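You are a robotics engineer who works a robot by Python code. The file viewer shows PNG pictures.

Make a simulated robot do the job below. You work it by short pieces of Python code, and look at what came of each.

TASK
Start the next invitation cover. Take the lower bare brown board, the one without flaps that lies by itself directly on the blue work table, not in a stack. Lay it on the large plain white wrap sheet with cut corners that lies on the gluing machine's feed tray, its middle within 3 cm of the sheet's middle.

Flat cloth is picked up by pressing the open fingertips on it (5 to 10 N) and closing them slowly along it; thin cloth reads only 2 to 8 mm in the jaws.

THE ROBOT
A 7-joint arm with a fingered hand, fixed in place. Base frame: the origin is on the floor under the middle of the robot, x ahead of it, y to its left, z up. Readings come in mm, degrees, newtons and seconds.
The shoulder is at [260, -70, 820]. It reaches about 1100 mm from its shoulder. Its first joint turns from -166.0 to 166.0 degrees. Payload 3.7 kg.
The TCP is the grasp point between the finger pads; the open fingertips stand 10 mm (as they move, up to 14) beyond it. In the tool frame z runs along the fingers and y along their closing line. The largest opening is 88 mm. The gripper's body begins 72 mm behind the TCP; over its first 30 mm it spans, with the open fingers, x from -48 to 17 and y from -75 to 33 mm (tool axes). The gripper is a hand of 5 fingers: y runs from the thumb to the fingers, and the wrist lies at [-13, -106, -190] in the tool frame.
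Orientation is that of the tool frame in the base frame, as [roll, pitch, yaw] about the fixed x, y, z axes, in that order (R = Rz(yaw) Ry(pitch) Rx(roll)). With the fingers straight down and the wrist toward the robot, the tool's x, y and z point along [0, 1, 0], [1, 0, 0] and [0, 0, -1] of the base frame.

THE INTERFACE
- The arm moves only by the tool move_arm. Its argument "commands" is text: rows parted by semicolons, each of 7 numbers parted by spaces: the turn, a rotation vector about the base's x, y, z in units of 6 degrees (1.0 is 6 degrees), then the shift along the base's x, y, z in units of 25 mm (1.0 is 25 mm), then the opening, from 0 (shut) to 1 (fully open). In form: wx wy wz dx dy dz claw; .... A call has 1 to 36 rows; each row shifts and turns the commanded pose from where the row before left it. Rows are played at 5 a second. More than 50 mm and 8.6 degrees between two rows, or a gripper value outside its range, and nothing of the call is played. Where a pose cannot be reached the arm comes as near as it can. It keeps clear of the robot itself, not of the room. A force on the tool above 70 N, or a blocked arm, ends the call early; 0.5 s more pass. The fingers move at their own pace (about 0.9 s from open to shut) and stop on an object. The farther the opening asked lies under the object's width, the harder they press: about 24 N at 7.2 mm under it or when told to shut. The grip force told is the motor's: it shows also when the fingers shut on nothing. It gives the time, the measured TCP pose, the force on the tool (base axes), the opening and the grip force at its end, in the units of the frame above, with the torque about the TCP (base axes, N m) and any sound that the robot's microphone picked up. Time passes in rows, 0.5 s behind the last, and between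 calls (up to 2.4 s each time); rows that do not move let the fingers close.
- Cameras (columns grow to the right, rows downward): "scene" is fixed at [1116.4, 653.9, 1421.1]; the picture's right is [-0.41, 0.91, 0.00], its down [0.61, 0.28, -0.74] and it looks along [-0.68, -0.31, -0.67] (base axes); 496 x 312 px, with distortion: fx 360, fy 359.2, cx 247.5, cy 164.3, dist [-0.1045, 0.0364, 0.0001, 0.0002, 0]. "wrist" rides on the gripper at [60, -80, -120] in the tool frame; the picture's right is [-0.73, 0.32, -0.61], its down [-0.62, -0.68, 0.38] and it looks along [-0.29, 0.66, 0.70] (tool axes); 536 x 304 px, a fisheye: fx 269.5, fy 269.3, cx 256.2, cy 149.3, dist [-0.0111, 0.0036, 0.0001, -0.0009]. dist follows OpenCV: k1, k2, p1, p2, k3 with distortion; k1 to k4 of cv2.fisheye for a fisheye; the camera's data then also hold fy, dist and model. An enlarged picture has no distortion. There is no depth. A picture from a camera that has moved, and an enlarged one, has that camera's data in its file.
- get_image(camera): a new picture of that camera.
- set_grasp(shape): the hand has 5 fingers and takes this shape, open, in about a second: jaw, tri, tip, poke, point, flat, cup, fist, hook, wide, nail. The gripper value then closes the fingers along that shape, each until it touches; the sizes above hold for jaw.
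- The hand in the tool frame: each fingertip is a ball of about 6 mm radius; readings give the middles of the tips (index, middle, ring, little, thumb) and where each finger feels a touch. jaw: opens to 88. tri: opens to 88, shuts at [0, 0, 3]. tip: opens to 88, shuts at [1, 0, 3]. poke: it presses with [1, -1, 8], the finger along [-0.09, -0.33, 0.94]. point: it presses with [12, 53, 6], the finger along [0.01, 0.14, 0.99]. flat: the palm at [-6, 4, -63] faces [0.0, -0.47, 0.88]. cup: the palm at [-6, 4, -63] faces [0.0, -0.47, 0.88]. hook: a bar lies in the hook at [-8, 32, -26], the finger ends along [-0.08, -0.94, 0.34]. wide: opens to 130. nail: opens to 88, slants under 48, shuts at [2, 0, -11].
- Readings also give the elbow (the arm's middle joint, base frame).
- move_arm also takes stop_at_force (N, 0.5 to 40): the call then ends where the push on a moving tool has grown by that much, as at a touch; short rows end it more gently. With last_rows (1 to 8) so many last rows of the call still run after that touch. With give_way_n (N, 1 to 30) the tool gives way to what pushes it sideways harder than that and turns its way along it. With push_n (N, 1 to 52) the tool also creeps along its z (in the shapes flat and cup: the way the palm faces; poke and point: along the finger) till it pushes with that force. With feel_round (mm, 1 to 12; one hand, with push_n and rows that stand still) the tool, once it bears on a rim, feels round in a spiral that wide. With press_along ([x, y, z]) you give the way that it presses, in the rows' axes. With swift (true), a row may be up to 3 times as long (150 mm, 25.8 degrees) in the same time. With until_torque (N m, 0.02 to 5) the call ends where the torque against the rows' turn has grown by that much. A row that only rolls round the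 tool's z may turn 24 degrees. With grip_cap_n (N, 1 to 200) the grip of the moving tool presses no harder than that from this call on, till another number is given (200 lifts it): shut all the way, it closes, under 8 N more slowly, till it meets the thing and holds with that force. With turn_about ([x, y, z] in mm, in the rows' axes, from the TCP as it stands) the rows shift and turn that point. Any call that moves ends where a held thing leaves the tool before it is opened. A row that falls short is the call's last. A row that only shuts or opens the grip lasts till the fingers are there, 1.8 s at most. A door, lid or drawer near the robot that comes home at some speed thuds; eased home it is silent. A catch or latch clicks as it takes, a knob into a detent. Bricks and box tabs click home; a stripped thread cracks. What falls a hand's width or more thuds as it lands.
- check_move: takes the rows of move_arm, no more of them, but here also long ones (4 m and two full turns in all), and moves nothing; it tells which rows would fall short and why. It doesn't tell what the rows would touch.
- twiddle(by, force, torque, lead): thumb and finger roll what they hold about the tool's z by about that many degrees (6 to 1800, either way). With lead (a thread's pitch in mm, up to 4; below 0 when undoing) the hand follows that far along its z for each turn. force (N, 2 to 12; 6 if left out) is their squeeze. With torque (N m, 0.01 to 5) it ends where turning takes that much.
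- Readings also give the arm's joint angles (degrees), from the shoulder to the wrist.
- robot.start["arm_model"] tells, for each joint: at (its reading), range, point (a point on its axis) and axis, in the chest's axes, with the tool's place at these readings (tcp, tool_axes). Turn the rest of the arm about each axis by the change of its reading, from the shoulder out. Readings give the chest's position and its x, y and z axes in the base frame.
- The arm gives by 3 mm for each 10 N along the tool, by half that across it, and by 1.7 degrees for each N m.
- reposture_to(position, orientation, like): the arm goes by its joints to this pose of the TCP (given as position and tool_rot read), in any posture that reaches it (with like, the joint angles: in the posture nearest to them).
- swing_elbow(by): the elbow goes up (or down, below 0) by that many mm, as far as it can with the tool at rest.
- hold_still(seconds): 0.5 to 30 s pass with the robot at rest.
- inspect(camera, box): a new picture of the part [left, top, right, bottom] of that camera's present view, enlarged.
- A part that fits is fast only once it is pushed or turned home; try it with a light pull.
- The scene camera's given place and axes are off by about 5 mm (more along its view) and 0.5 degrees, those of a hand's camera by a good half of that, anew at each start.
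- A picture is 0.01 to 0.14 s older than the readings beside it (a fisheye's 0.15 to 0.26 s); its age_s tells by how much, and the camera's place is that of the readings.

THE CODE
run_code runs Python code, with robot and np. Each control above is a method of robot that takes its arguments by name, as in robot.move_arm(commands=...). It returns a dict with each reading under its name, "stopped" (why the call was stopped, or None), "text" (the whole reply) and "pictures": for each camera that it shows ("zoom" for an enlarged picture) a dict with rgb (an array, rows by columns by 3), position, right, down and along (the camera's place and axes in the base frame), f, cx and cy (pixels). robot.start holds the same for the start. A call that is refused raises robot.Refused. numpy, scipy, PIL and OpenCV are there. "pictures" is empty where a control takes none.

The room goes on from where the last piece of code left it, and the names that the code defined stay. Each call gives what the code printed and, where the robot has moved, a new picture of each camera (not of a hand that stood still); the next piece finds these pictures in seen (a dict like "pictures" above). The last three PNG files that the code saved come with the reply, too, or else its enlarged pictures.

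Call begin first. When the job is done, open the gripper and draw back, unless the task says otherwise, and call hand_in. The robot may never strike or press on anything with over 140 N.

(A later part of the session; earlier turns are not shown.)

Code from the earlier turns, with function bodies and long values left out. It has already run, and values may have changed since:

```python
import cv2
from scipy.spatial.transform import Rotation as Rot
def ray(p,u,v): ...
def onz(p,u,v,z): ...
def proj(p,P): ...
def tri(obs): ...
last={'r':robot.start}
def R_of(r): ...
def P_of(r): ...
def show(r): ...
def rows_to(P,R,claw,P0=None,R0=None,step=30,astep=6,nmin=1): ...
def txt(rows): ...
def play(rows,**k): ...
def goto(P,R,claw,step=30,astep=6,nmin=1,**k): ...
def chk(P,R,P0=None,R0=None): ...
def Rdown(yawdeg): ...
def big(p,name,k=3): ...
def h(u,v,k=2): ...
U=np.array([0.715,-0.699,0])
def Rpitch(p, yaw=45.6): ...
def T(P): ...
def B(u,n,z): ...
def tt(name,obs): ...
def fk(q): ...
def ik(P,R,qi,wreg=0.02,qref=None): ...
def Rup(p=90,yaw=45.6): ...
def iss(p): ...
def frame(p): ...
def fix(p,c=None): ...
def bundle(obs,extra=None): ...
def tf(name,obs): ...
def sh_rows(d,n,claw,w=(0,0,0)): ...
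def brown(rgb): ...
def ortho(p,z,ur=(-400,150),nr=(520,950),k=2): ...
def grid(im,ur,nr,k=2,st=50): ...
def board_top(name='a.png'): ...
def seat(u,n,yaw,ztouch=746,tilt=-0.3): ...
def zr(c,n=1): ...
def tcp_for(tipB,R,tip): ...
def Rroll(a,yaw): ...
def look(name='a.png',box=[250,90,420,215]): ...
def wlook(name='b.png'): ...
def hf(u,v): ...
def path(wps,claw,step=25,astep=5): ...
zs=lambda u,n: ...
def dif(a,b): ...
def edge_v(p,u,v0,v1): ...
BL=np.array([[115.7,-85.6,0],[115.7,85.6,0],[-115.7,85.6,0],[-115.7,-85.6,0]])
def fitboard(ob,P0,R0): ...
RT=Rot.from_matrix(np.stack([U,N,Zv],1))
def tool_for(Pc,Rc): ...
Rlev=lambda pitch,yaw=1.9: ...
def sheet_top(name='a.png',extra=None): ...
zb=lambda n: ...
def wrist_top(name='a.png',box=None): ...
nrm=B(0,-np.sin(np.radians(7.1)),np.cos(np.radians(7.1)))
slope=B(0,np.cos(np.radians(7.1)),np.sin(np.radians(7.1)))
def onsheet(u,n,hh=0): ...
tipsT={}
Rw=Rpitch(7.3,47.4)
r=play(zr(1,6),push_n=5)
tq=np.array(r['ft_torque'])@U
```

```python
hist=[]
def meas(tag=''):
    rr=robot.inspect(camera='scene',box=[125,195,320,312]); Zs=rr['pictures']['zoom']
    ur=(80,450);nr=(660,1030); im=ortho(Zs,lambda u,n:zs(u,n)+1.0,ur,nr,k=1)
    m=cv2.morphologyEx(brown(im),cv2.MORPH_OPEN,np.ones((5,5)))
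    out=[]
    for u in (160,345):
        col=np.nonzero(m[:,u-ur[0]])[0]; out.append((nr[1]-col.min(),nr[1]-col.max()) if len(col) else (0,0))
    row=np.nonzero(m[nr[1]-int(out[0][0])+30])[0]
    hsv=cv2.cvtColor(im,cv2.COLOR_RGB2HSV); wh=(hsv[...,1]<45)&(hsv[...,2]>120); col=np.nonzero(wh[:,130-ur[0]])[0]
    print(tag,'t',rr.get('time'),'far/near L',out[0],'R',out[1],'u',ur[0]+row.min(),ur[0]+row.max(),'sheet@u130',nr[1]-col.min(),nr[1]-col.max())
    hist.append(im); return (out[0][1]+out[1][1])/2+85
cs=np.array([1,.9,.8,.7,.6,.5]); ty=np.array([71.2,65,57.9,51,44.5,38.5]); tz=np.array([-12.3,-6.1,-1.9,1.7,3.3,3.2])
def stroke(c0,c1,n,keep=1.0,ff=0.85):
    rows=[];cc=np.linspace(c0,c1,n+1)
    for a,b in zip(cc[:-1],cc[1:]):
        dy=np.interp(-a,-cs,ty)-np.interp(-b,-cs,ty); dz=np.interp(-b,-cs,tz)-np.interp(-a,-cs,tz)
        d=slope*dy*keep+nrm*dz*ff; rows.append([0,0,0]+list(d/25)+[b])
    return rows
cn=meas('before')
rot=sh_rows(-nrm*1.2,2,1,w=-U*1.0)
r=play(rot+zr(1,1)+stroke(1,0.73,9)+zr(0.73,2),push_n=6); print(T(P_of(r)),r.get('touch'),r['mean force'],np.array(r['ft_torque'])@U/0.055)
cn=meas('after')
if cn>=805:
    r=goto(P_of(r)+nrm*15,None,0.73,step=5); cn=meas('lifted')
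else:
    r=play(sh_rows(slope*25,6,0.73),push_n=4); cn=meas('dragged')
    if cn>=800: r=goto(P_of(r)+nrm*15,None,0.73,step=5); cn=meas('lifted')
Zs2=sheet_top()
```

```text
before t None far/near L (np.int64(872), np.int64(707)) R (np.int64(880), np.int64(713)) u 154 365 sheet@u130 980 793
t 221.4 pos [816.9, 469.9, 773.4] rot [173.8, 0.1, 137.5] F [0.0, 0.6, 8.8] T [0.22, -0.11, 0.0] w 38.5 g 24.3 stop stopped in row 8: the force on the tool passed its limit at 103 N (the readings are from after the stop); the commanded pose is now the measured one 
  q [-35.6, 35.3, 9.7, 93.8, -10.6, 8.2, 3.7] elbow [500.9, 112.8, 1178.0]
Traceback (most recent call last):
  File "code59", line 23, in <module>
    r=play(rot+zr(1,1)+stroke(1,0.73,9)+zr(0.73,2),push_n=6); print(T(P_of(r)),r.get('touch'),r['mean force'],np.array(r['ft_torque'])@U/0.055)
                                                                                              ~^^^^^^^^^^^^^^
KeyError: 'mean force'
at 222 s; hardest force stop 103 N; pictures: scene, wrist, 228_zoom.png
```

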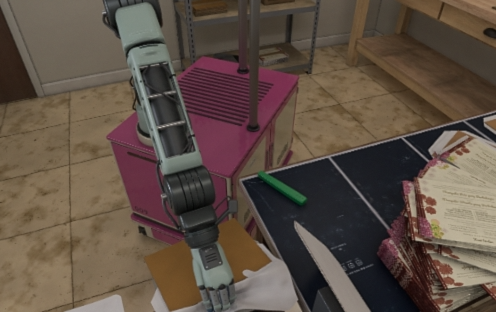

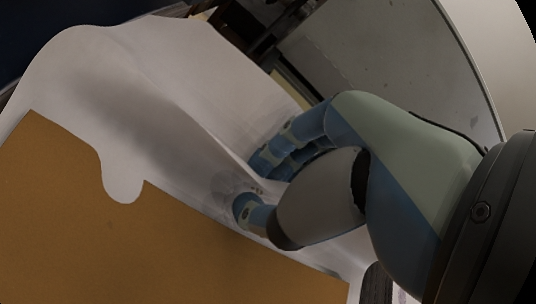

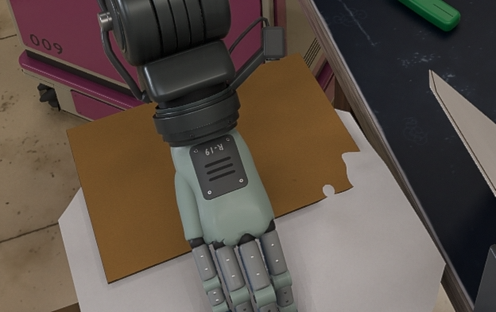

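```python
print(last['r']['text'])
Z=look('a.png',box=[120,190,320,312]); W=robot.get_image(camera='wrist')['pictures']['wrist']; big(W,'b.png')
r=robot.hold_still(seconds=0.5); last['r']=r; print(r['text'])
Zs2=sheet_top('c.png')
```

```text
time: 221.4
position: [816.9, 469.9, 773.4]
tool_rot: [173.8, 0.1, 137.5]
contact_force: [0.0, 0.6, 8.8]
ft_torque: [0.22, -0.11, 0.0]
width: 38.5
grip_force: 24.3
shape: wide
fingertips: [[4.2, 28.2, 5.4], [-8.8, 30.7, 2.6], [-23.2, 35.0, 0.4], [-36.0, 36.8, -10.7], [0.2, -7.4, -0.4]]
joint angles: [-35.6, 35.3, 9.7, 93.8, -10.6, 8.2, 3.7]
elbow: [500.9, 112.8, 1178.0]
joints allow a turn about the tool's z of: [170.0, -150.0]
chest position: [260.7, 1.1, 818.6]
chest axes: [[1.0, 0.0, -0.0009], [0.0, 1.0, -0.0003], [0.0009, 0.0003, 1.0]]
stops so far: 1, the hardest at 103 N
stopped in row 8: the force on the tool passed its limit at 103 N (the readings are from after the stop); the commanded pose is now the measured one
time: 223.2
position: [815.3, 470.4, 773.1]
tool_rot: [174.4, 0.1, 137.4]
contact_force: [-0.2, 0.8, 6.0]
mean force: [-0.12, 0.29, 4.92]
ft_torque: [-0.04, 0.0, 0.02]
width: 15.8
grip_force: 0.6
shape: wide
fingertips: [[4.5, 11.4, 2.7], [-9.3, 13.6, 2.6], [-24.6, 11.0, 0.9], [-35.4, 9.9, -9.9], [1.2, -14.3, 2.1]]
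joint angles: [-35.6, 35.4, 9.8, 93.4, -10.6, 9.2, 3.6]
elbow: [505.4, 113.0, 1175.4]
chest position: [260.8, 1.2, 818.6]
chest axes: [[1.0, 0.0, -0.001], [0.0, 1.0, -0.0004], [0.001, 0.0004, 1.0]]
stops so far: 1, the hardest at 103 N
rect [328.3 797.5] [ 88.4 166.6] 4.7 [[277.0, 877.0], [291.0, 711.0], [379.0, 718.0], [365.0, 884.0]]
at 223 s; pictures: scene, wrist, a.png, b.png, c.png
```

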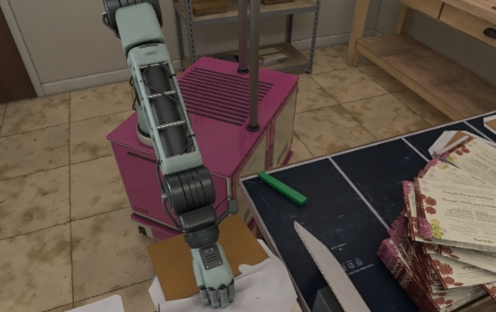

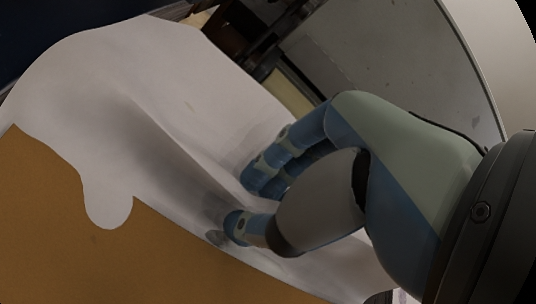

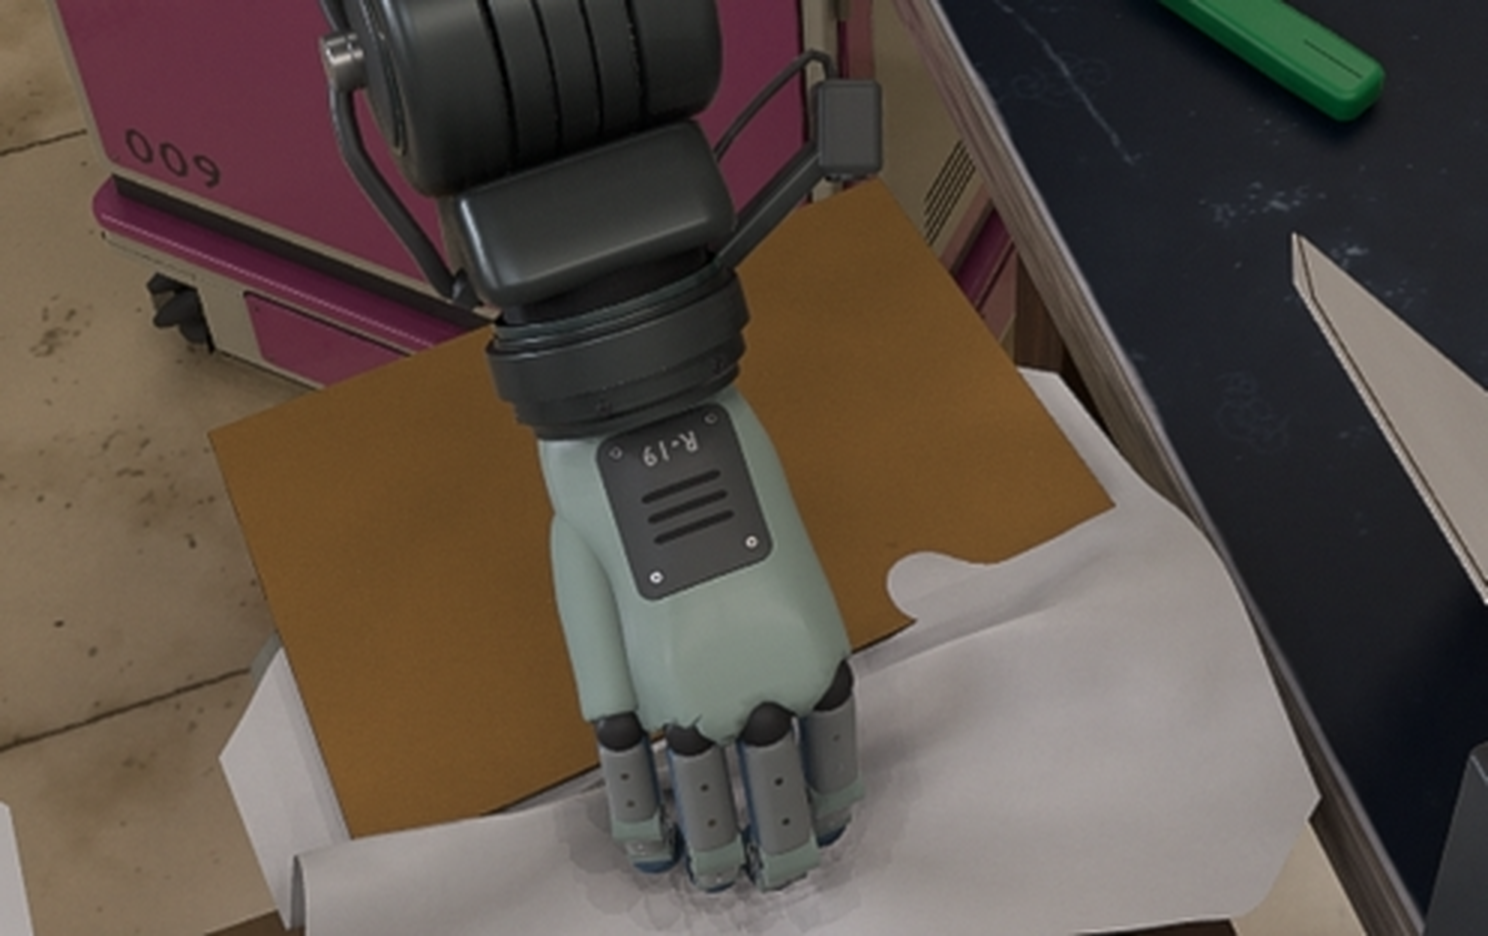

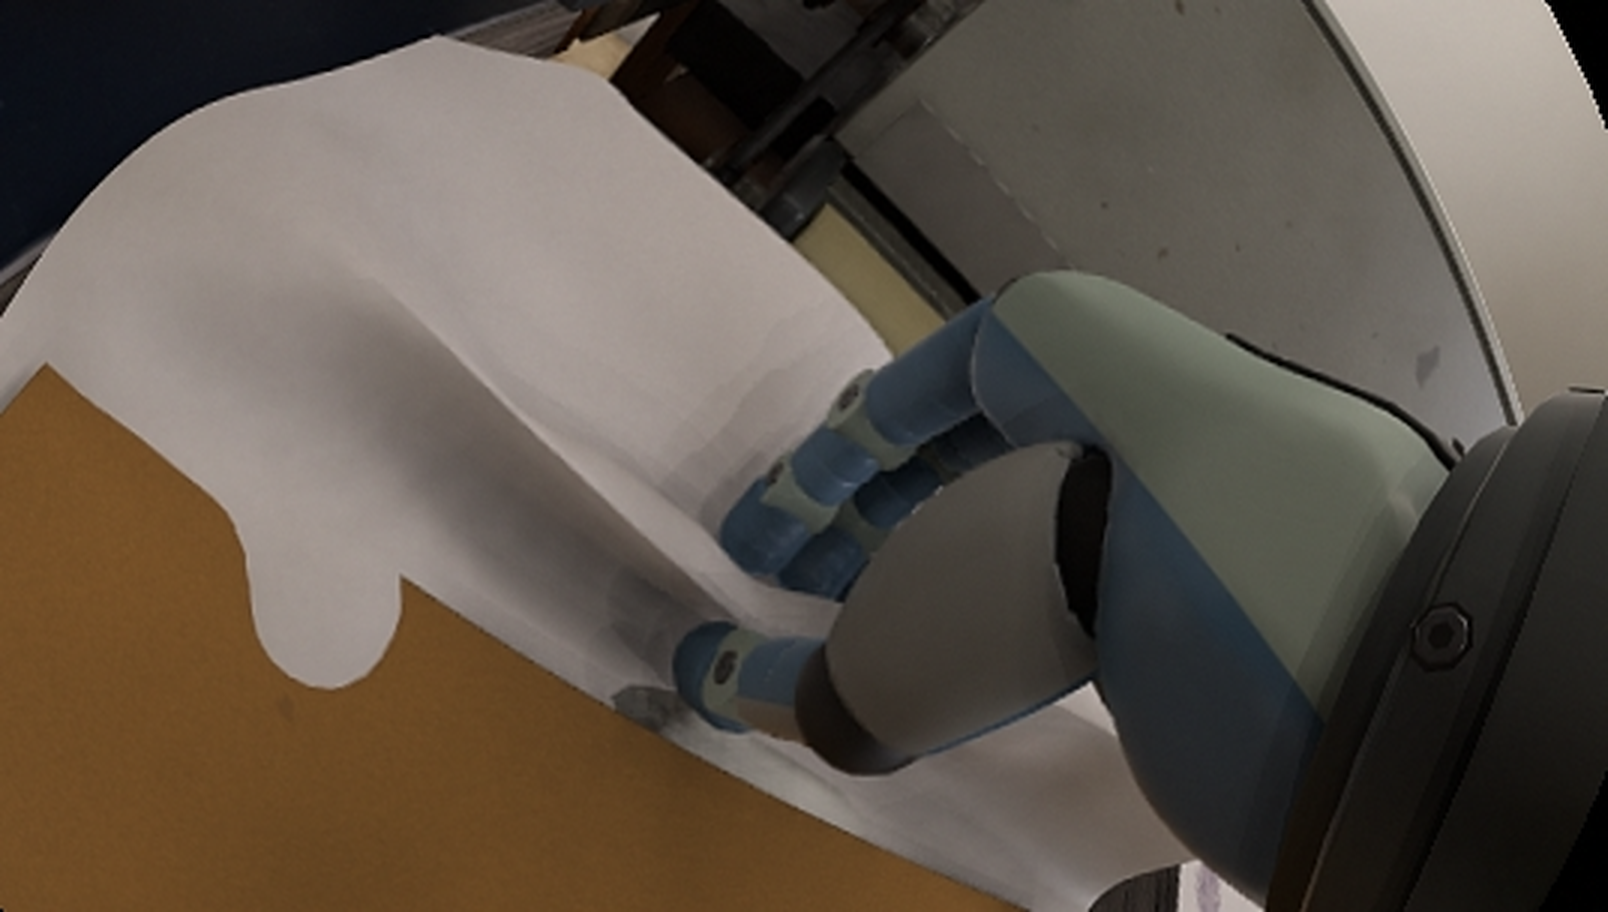

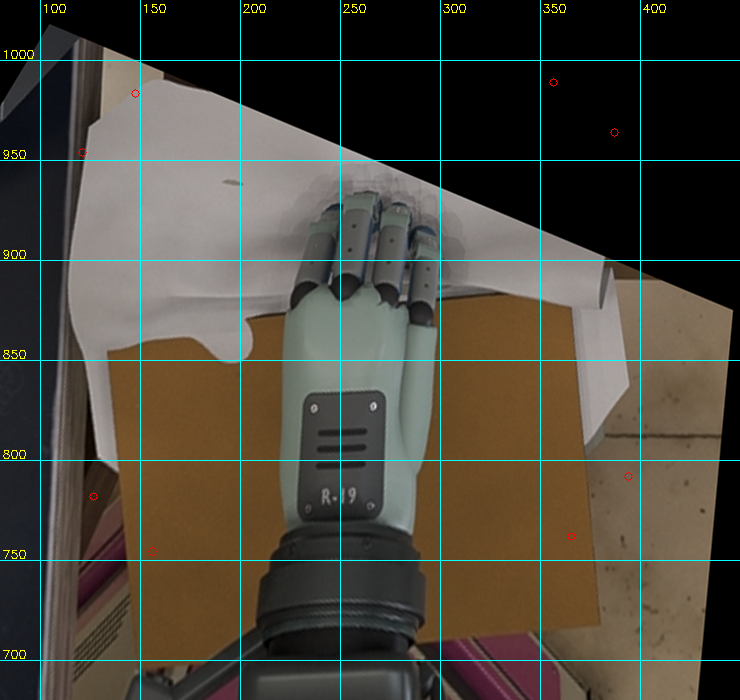

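```python
cn=meas('start')
rows=[[0,0,0]+list(nrm*1.5/25)+[0.13]]
for c in (0.17,0.21,0.25,0.29): rows.append([0,0,0]+list((slope*3.0+nrm*0.8)/25)+[c])
rows+=zr(0.29,1)
r=play(rows); print(r['fingertips'])
cn=meas('opened')
Za_=look('a.png',box=[120,190,320,312])
r=play(sh_rows(nrm*12+slope*6,4,0.29)+sh_rows(nrm*20,3,0.4)); print(r['fingertips'])
cn=meas('lifted')
Z=look('b.png',box=[120,190,320,312]); W=robot.get_image(camera='wrist')['pictures']['wrist']; big(W,'c.png')
```

```text
start t None far/near L (np.int64(858), np.int64(699)) R (np.int64(879), np.int64(716)) u 138 368 sheet@u130 971 801
t 224.7 pos [824.2, 479.4, 776.3] rot [174.4, 0.1, 137.4] F [0.5, 0.0, -0.9] T [0.0, 0.02, 0.01] w 38.9 g 0.1 stop None 
  q [-35.7, 36.4, 10.0, 91.0, -10.5, 10.7, 3.6] elbow [505.6, 117.2, 1170.9]
[[4.9, 25.5, 3.1], [-8.8, 25.5, 3.4], [-22.7, 25.1, 0.1], [-35.4, 27.1, -9.4], [-0.4, -25.8, 2.5]]
opened t None far/near L (np.int64(852), np.int64(707)) R (np.int64(873), np.int64(712)) u 139 368 sheet@u130 981 800
t 226.6 pos [826.3, 479.3, 810.6] rot [174.4, 0.1, 137.4] F [-0.2, -0.2, 0.4] T [0.0, -0.02, 0.01] w 51.4 g 0.1 stop None 
  q [-34.9, 34.6, 11.2, 89.1, -10.1, 14.5, 3.0] elbow [499.3, 108.3, 1182.5]
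[[4.5, 30.6, 2.9], [-9.1, 31.5, 3.6], [-23.0, 31.4, 0.6], [-35.6, 33.6, -10.6], [0.4, -32.7, 1.6]]
lifted t None far/near L (np.int64(851), np.int64(703)) R (np.int64(870), np.int64(714)) u 138 369 sheet@u130 981 799
at 227 s; pictures: scene, wrist, a.png, b.png, c.png
```

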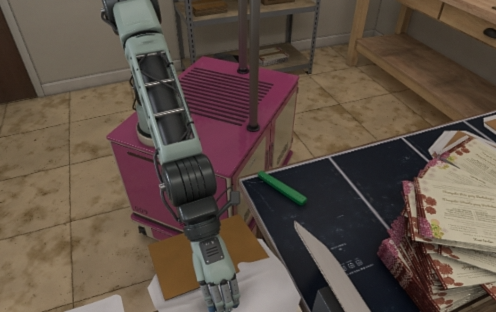

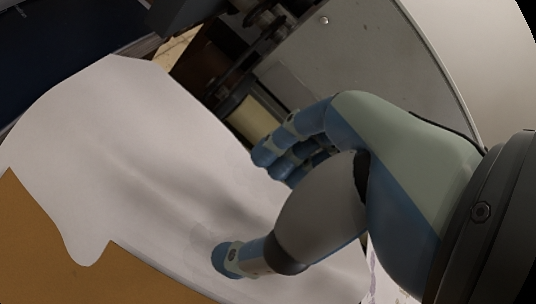

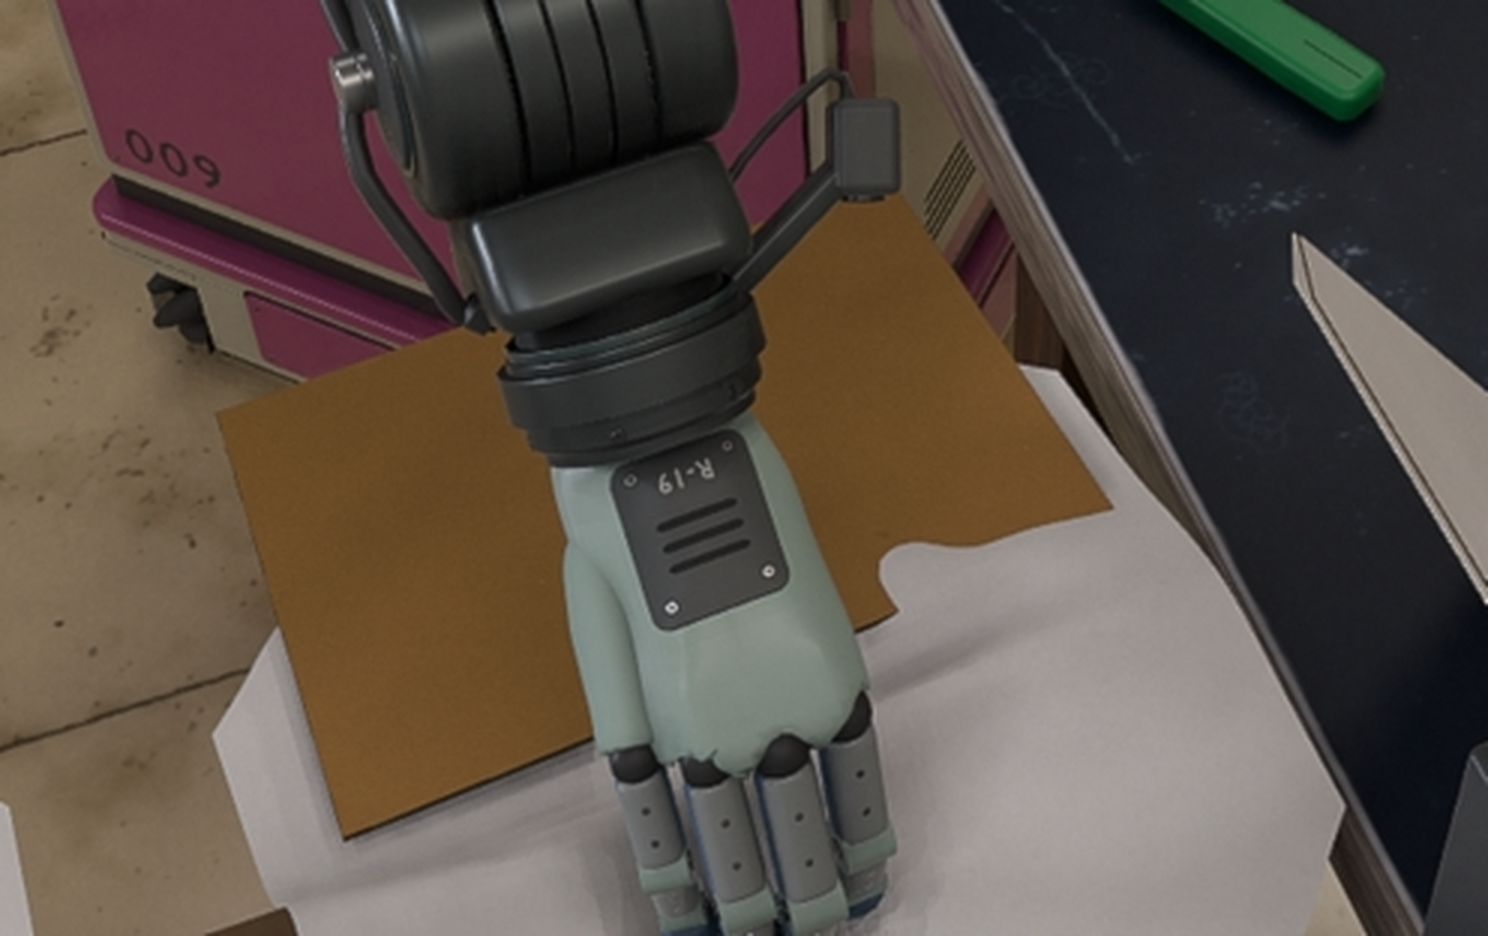

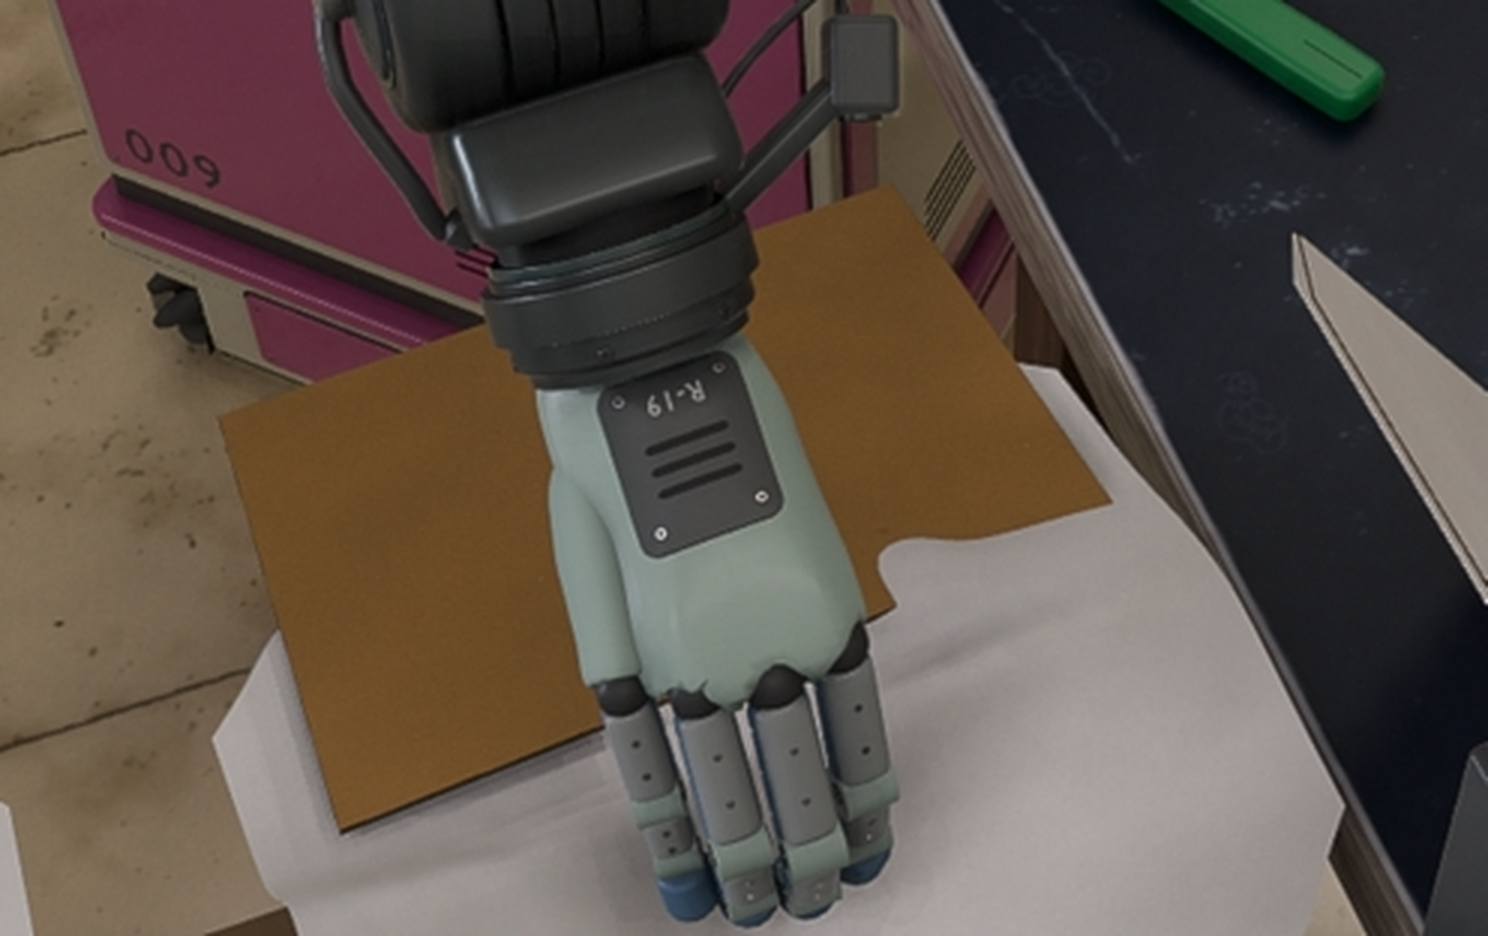

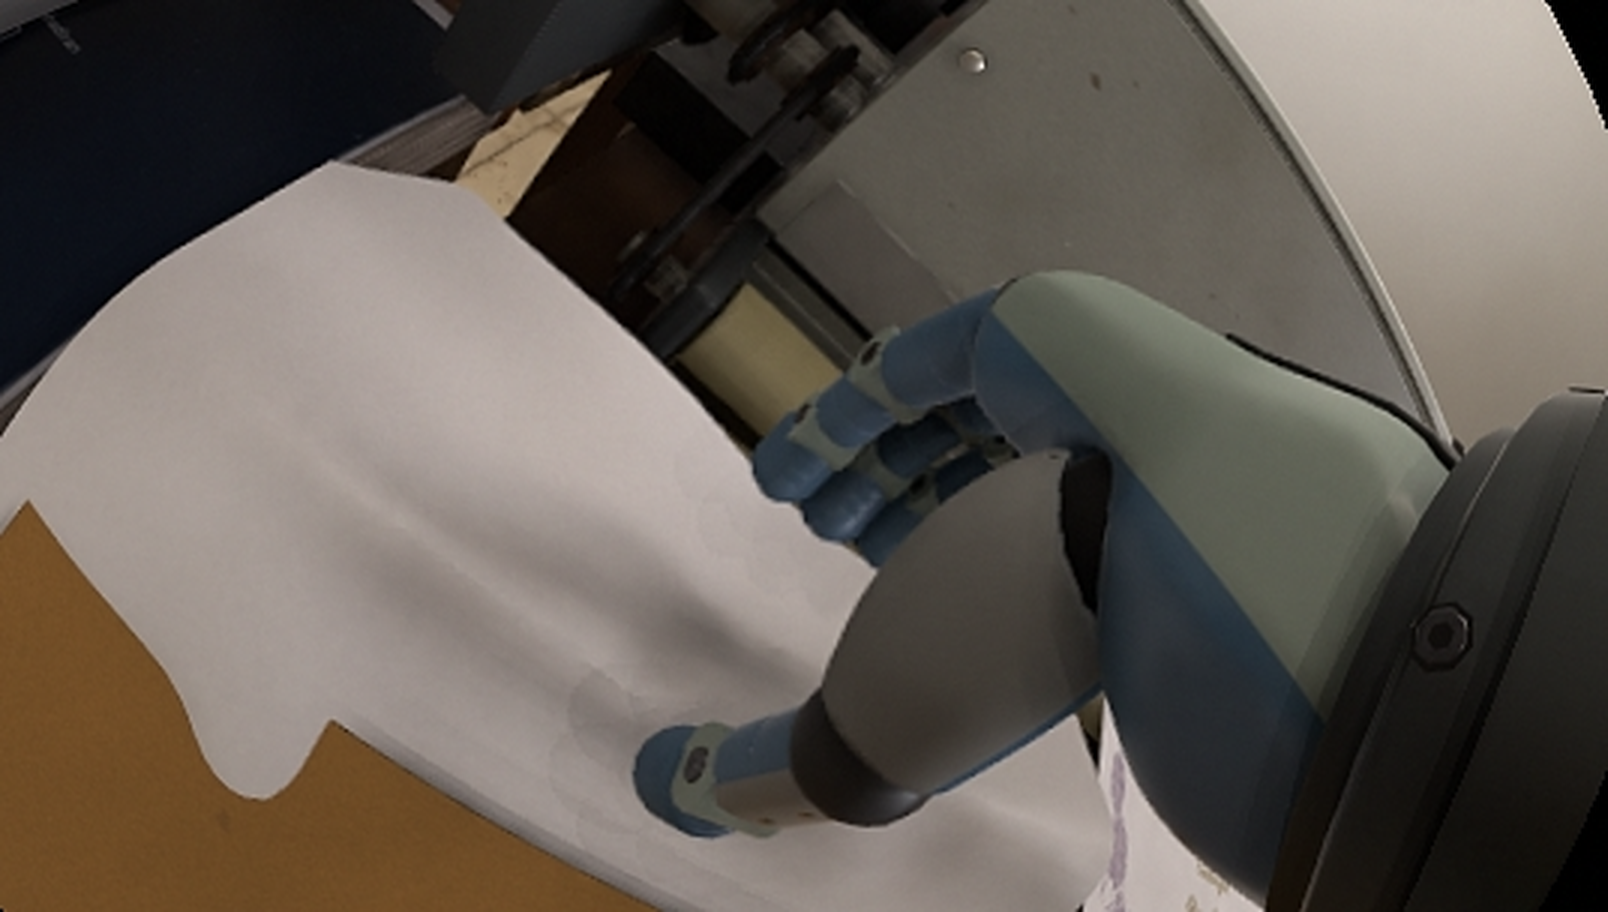

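```python
cn=meas('start')
r=goto(B(270,760,990),Rdown(47),0.6,step=35)
cn=meas('up')
Z=look('a.png',box=[120,190,320,312]); W=robot.get_image(camera='wrist')['pictures']['wrist']
ZH=robot.inspect(camera='wrist',box=[50,70,290,304])['pictures']['zoom']; ZH['Rc']=frame(W); big(ZH,'b.png',2)
cn=meas('end')
```

```text
start t None far/near L (np.int64(851), np.int64(703)) R (np.int64(870), np.int64(713)) u 138 369 sheet@u130 981 799
t 228.4 pos [722.6, 355.6, 989.2] rot [180.0, 0.0, 136.8] F [0.1, 0.5, -0.8] T [0.01, -0.03, 0.02] w 77.7 g 0.0 stop None 
  q [-23.5, 9.9, 19.6, 99.3, -0.3, 34.4, -5.1] elbow [358.6, -11.1, 1275.6]
up t None far/near L (np.int64(851), np.int64(703)) R (np.int64(870), np.int64(714)) u 139 369 sheet@u130 981 799
end t None far/near L (np.int64(851), np.int64(703)) R (np.int64(870), np.int64(714)) u 138 369 sheet@u130 981 799
at 228 s; pictures: scene, wrist, a.png, b.png
```

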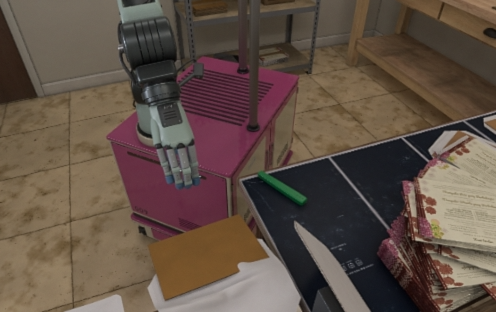

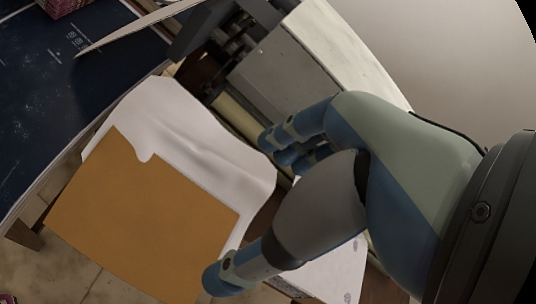

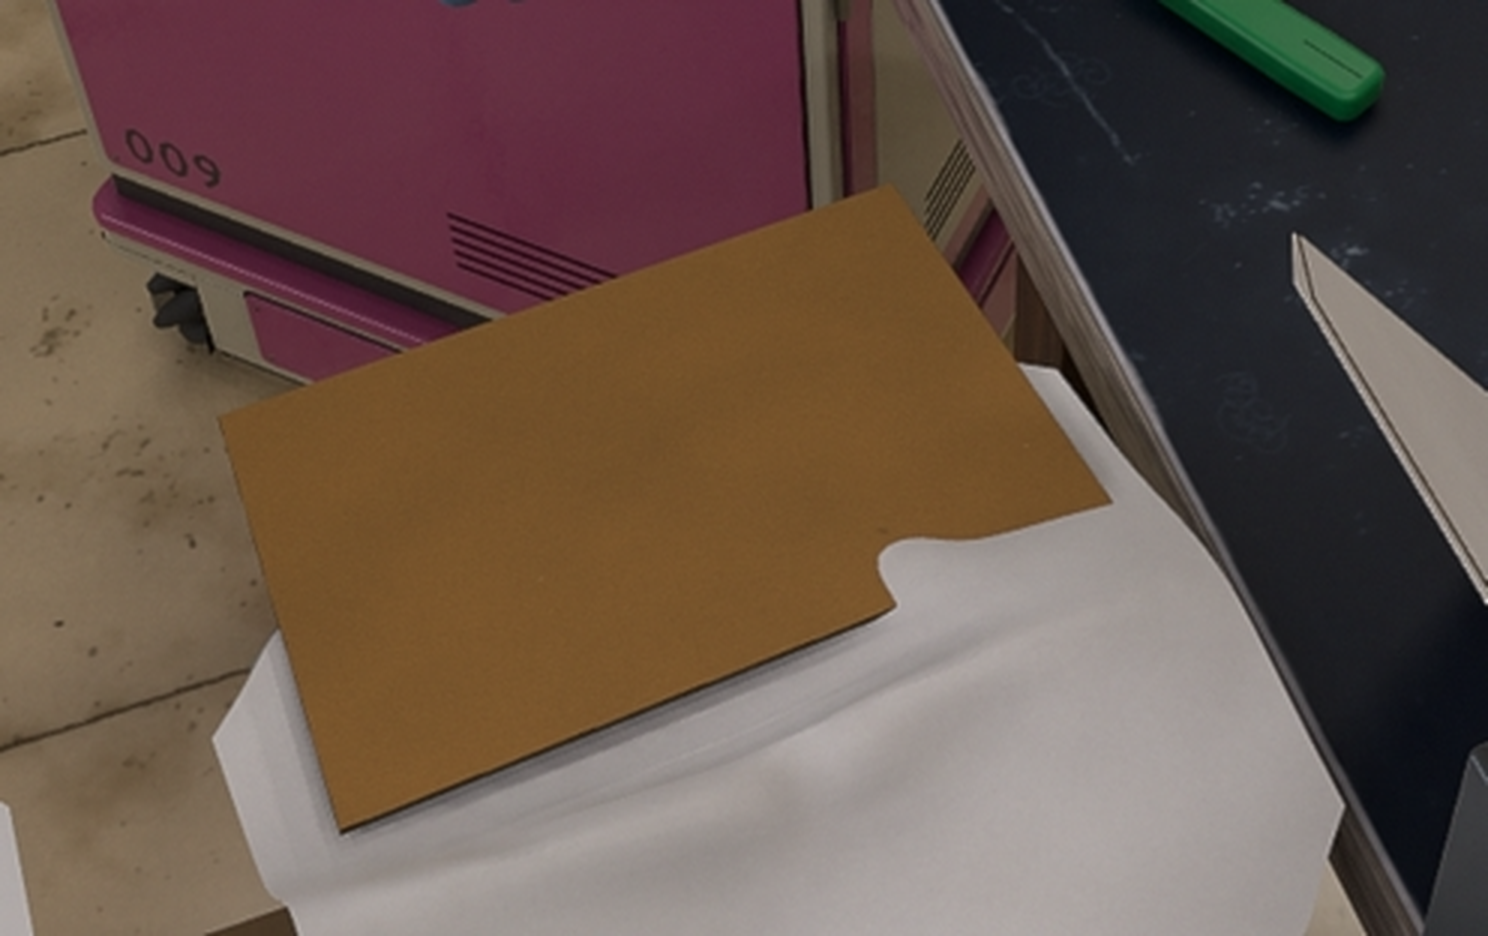

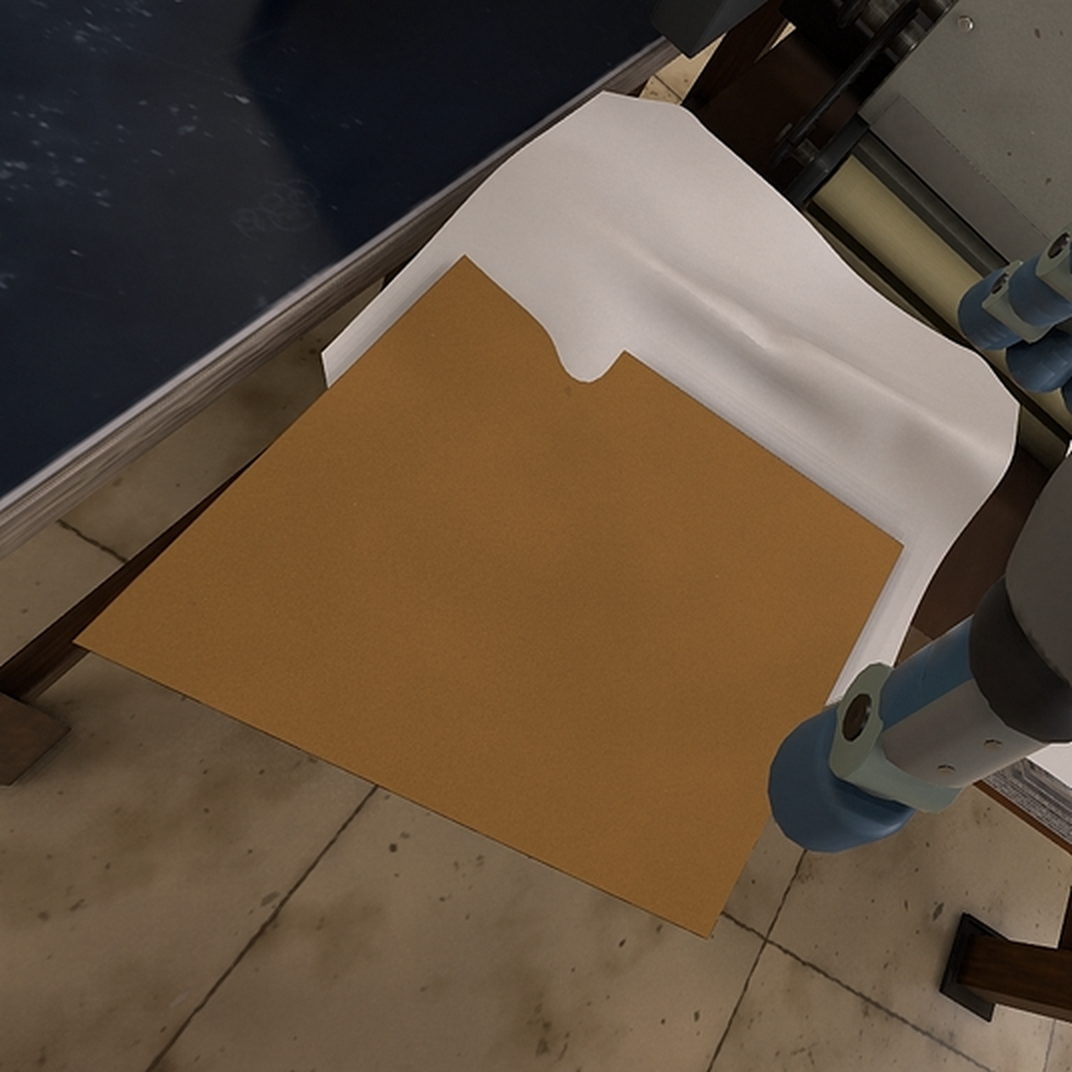

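```python
Pb,Rb=fitboard([(Z,0,*h(219,417,3)),(Z,1,*h(341,831,3)),(Z,3,*h(890,183,3)),(ZH,0,*h(711,936)),(ZH,1,*h(904,545)),(ZH,3,*h(74,643))],B(257,790,750),RT)
print([T(x) for x in Rb.apply(BL)+Pb])
r=robot.set_grasp(shape='jaw'); last['r']=r
Pq=B(256,690,960); Rq=Rup(90,48)
q,e=ik(Pq,Rq,[0,5,47,132,-158,10,-25]); print(q,e)
for n_,z_,p_ in ((680,735,100),(720,738,100),(680,735,90),(690,735,100)):
    print(ik(B(264,n_,z_),Rup(p_,48),[3,42,55,140,-160,50,-43]))
```

```text
centre [255.3 783.3 749. ] tilt(about u,about n,yaw) [10.3  0.4  3.2] res 1.2
[array([375.4, 705.7, 732.8]), array([366.1, 873.9, 763.5]), array([135.1, 860.8, 765.2]), array([144.4, 692.7, 734.5])]
[ -93.6   -4.9  -48.   131.1 -161.     0.8  -23.3] 0.20589479393558918
(array([  15.9,   58.1,   69.7,  144. , -161. ,   60.5,  -61. ]), np.float64(11.783060052805743))
(array([  13.5,   56.9,   68.1,  140. , -161. ,   58. ,  -59.9]), np.float64(0.01942514414343077))
(array([   6.9,   36.9,   56.8,  143.5, -158.5,   43.2,  -43. ]), np.float64(0.0016670931934199599))
(array([  16.1,   59.5,   70.4,  144. , -161. ,   61.5,  -62.3]), np.float64(2.072102030409976))
at 229 s; pictures: scene, wrist
```

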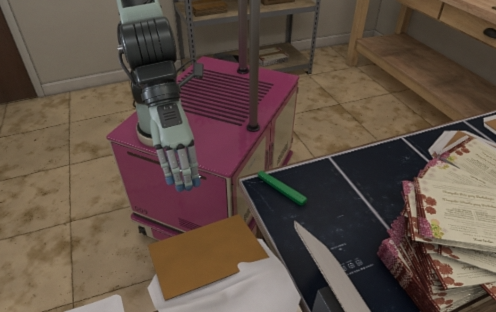

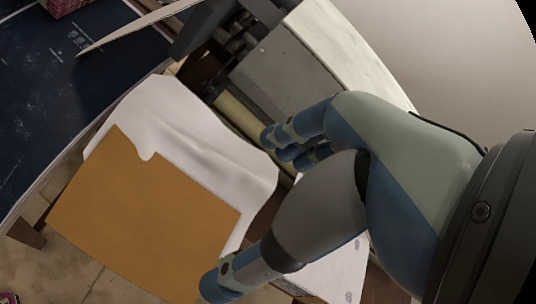

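```python
r=goto(B(300,700,1010),Rdown(47),0.8,step=35)
Pq=B(300,690,1000); Rq=Rup(80,48)
r=robot.reposture_to(position=Pq.tolist(),orientation=Rq.as_euler('xyz',degrees=True).tolist(),like=[40,18,95,122,-85,20,-100]); last['r']=r; show(r)
cn=meas('turned')
wps=[(B(264,672,860),Rup(80,48.5)),(B(264,672,738),Rup(80,48.5))]
rows=path(wps,0.8,step=20); c=robot.check_move(commands=txt(rows)); print(c['text'])
if 'every row is in reach' in c['text']:
    r=play(rows); print(T(P_of(r)))
cn=meas('down')
Z=look('a.png',box=[110,160,340,312]); W=wlook()
```

```text
t 230.3 pos [703.7, 289.6, 1009.1] rot [-180.0, 0.0, 137.0] F [0.0, 0.5, -0.5] T [0.0, -0.03, -0.02] w 71.1 g 0.0 stop None 
  q [-17.2, 2.5, 19.3, 105.1, 9.5, 36.4, -16.6] elbow [313.8, -40.7, 1283.3]
t 234.5 pos [697.6, 281.6, 1000.7] rot [-100.1, 0.1, -42.2] F [0.8, 0.5, -0.1] T [-0.04, 0.0, 0.0] w 70.6 g 0.1 stop None 
  q [52.9, 25.8, 109.4, 121.4, -52.6, 31.4, -141.8] elbow [405.1, -198.0, 1246.8]
turned t None far/near L (np.int64(851), np.int64(703)) R (np.int64(870), np.int64(714)) u 138 369 sheet@u130 981 799
every row is in reach
fingertips at the last pose, as now bent (base frame): [[659.0, 292.0, 696.0], [648.0, 301.0, 695.0], [636.0, 308.0, 696.0], [617.0, 307.0, 698.0], [664.0, 306.0, 778.0]]
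t 238.5 pos [657.5, 298.7, 737.0] rot [-100.1, -0.2, -41.4] F [-0.3, 0.2, 0.5] T [0.0, 0.0, 0.04] w 70.6 g 0.0 stop None 
  q [-59.7, 19.7, -19.4, 140.9, -23.1, -24.7, -159.9] elbow [369.2, 87.4, 1244.7]
[261.3 673.2 737. ]
down t None far/near L (np.int64(851), np.int64(703)) R (np.int64(870), np.int64(714)) u 138 369 sheet@u130 981 799
at 238 s; pictures: scene, wrist, a.png, b.png
```

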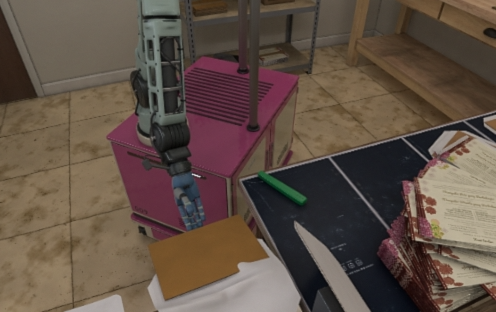

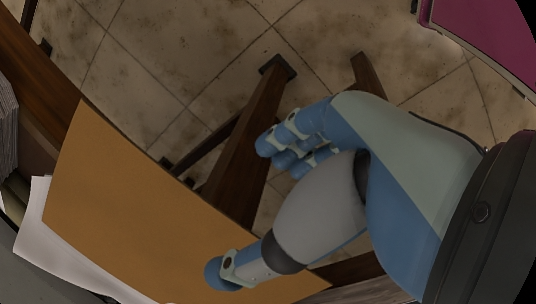

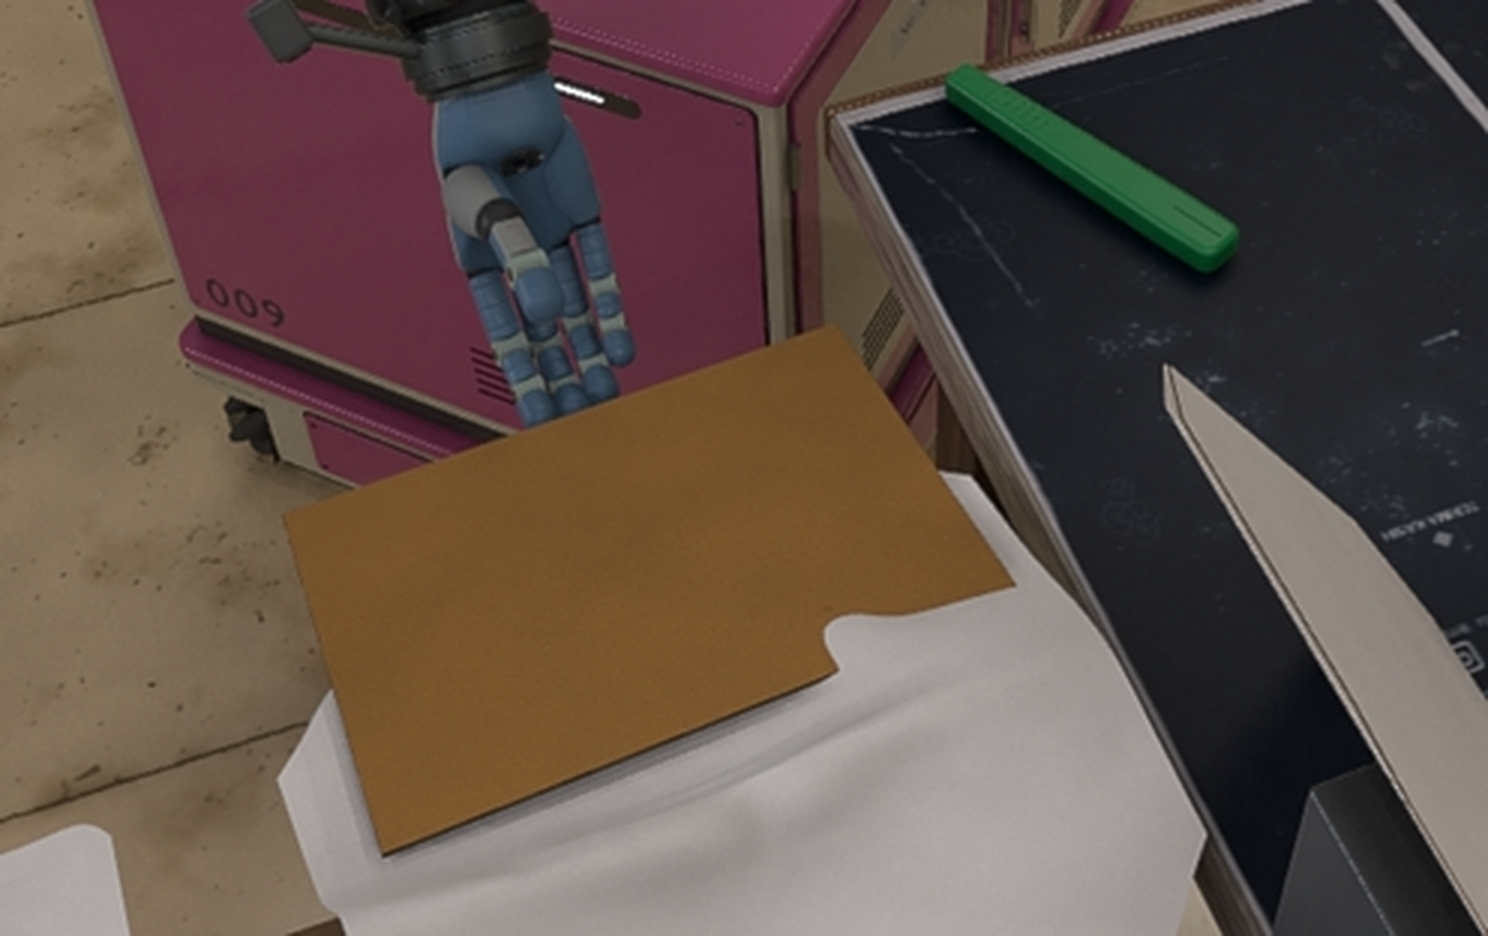

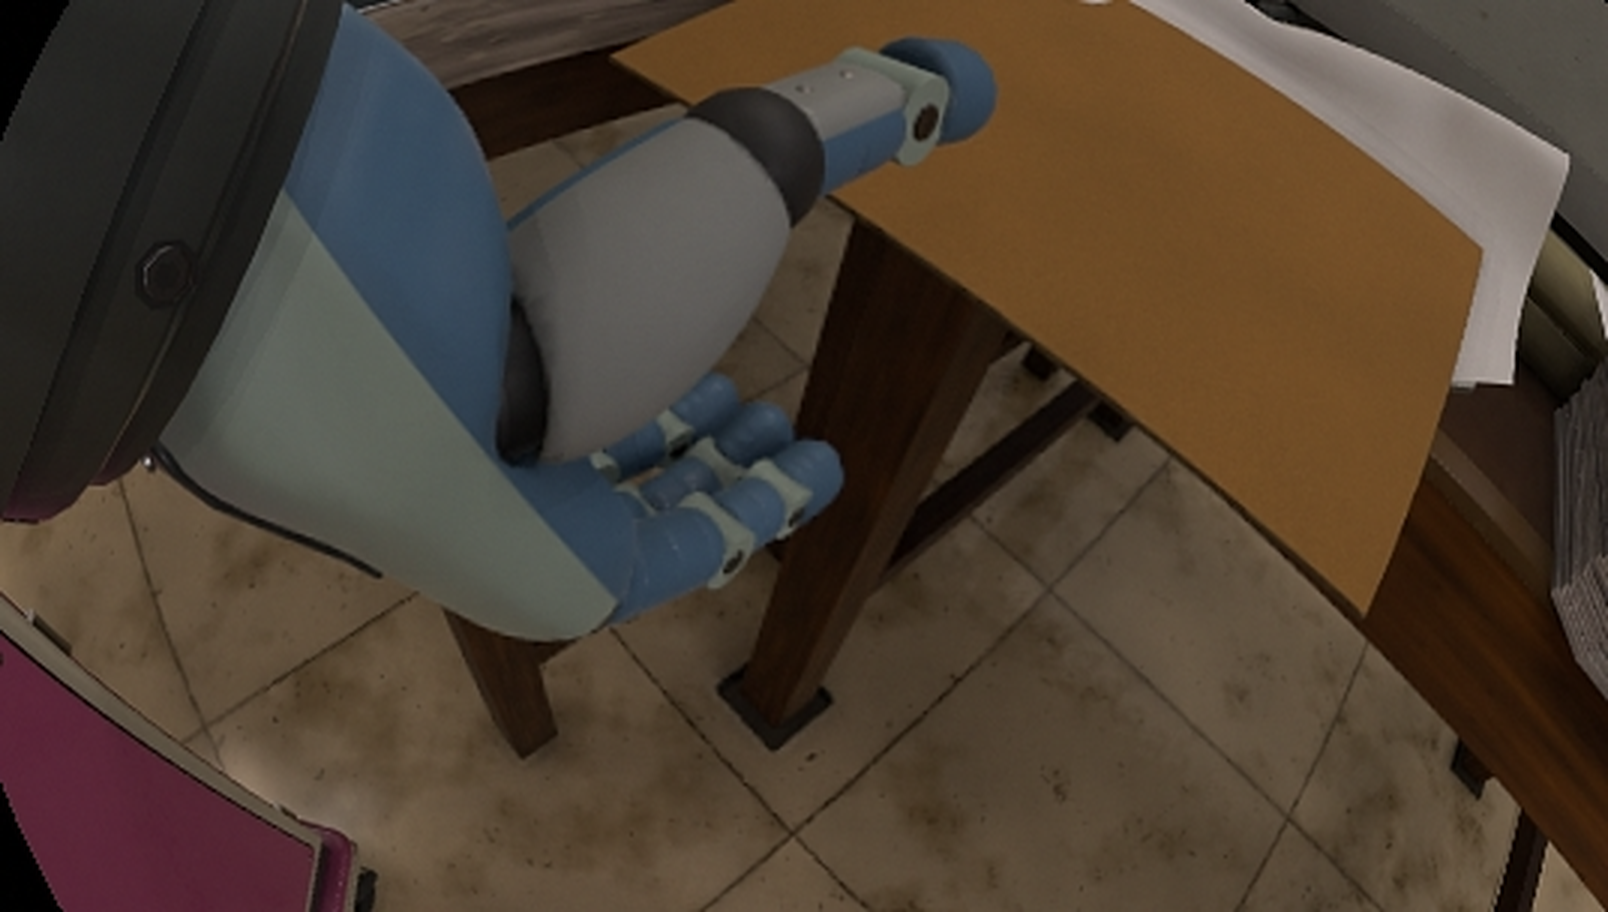

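```python
Rh=Rup(97,48.5)*Rot.from_euler('z',-4,degrees=True); print(Rh.as_euler('xyz',degrees=True))
wps=[(B(263,700,739),Rup(86,48.5)),(B(263,724,741),Rh)]
rows=path(wps,0.7,step=6,astep=2.5); c=robot.check_move(commands=txt(rows)); print(c['text'])
if 'every row is in reach' in c['text']:
    r=play(rows); print(T(P_of(r)),r.get('touch'))
    cn=meas('in')
    r=play([[0,0,0,0,0,0,c] for c in (0.55,0.4,0.3,0.22,0.15,0.1,0.05,0,0)]); print(r.get('touch'))
Z=look('a.png',box=[110,160,340,312]); W=wlook()
```

```text
[-83.  -4. -42.]
every row is in reach
fingertips at the last pose, as now bent (base frame): [[706.0, 335.0, 702.0], [696.0, 343.0, 700.0], [683.0, 350.0, 698.0], [665.0, 349.0, 696.0], [691.0, 333.0, 783.0]]
t 240.8 pos [694.5, 333.5, 741.7] rot [-83.0, -3.9, -41.7] F [-0.1, 0.2, 0.6] T [-0.02, -0.06, -0.01] w 60.5 g 0.0 stop None 
  q [-73.3, 32.4, -35.1, 138.9, -15.2, -49.5, -160.4] elbow [362.2, 191.6, 1193.2]
[263.5 723.9 741.7] None
in t None far/near L (np.int64(851), np.int64(703)) R (np.int64(870), np.int64(714)) u 138 369 sheet@u130 981 799
t 244.8 pos [694.1, 333.5, 741.8] rot [-83.0, -4.0, -41.8] F [-0.5, 0.3, -0.8] T [-0.04, -0.03, -0.04] w 5.4 g 24.1 stop None 
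  q [-73.4, 32.3, -35.1, 139.0, -15.1, -49.4, -160.5] elbow [362.2, 191.6, 1193.2]
[[2.8, 3.6, 1.6], [-8.9, 3.6, 1.3], [-23.5, 1.9, 0.3], None, [-0.4, 2.1, -0.3]]
at 245 s; pictures: scene, wrist, a.png, b.png
```

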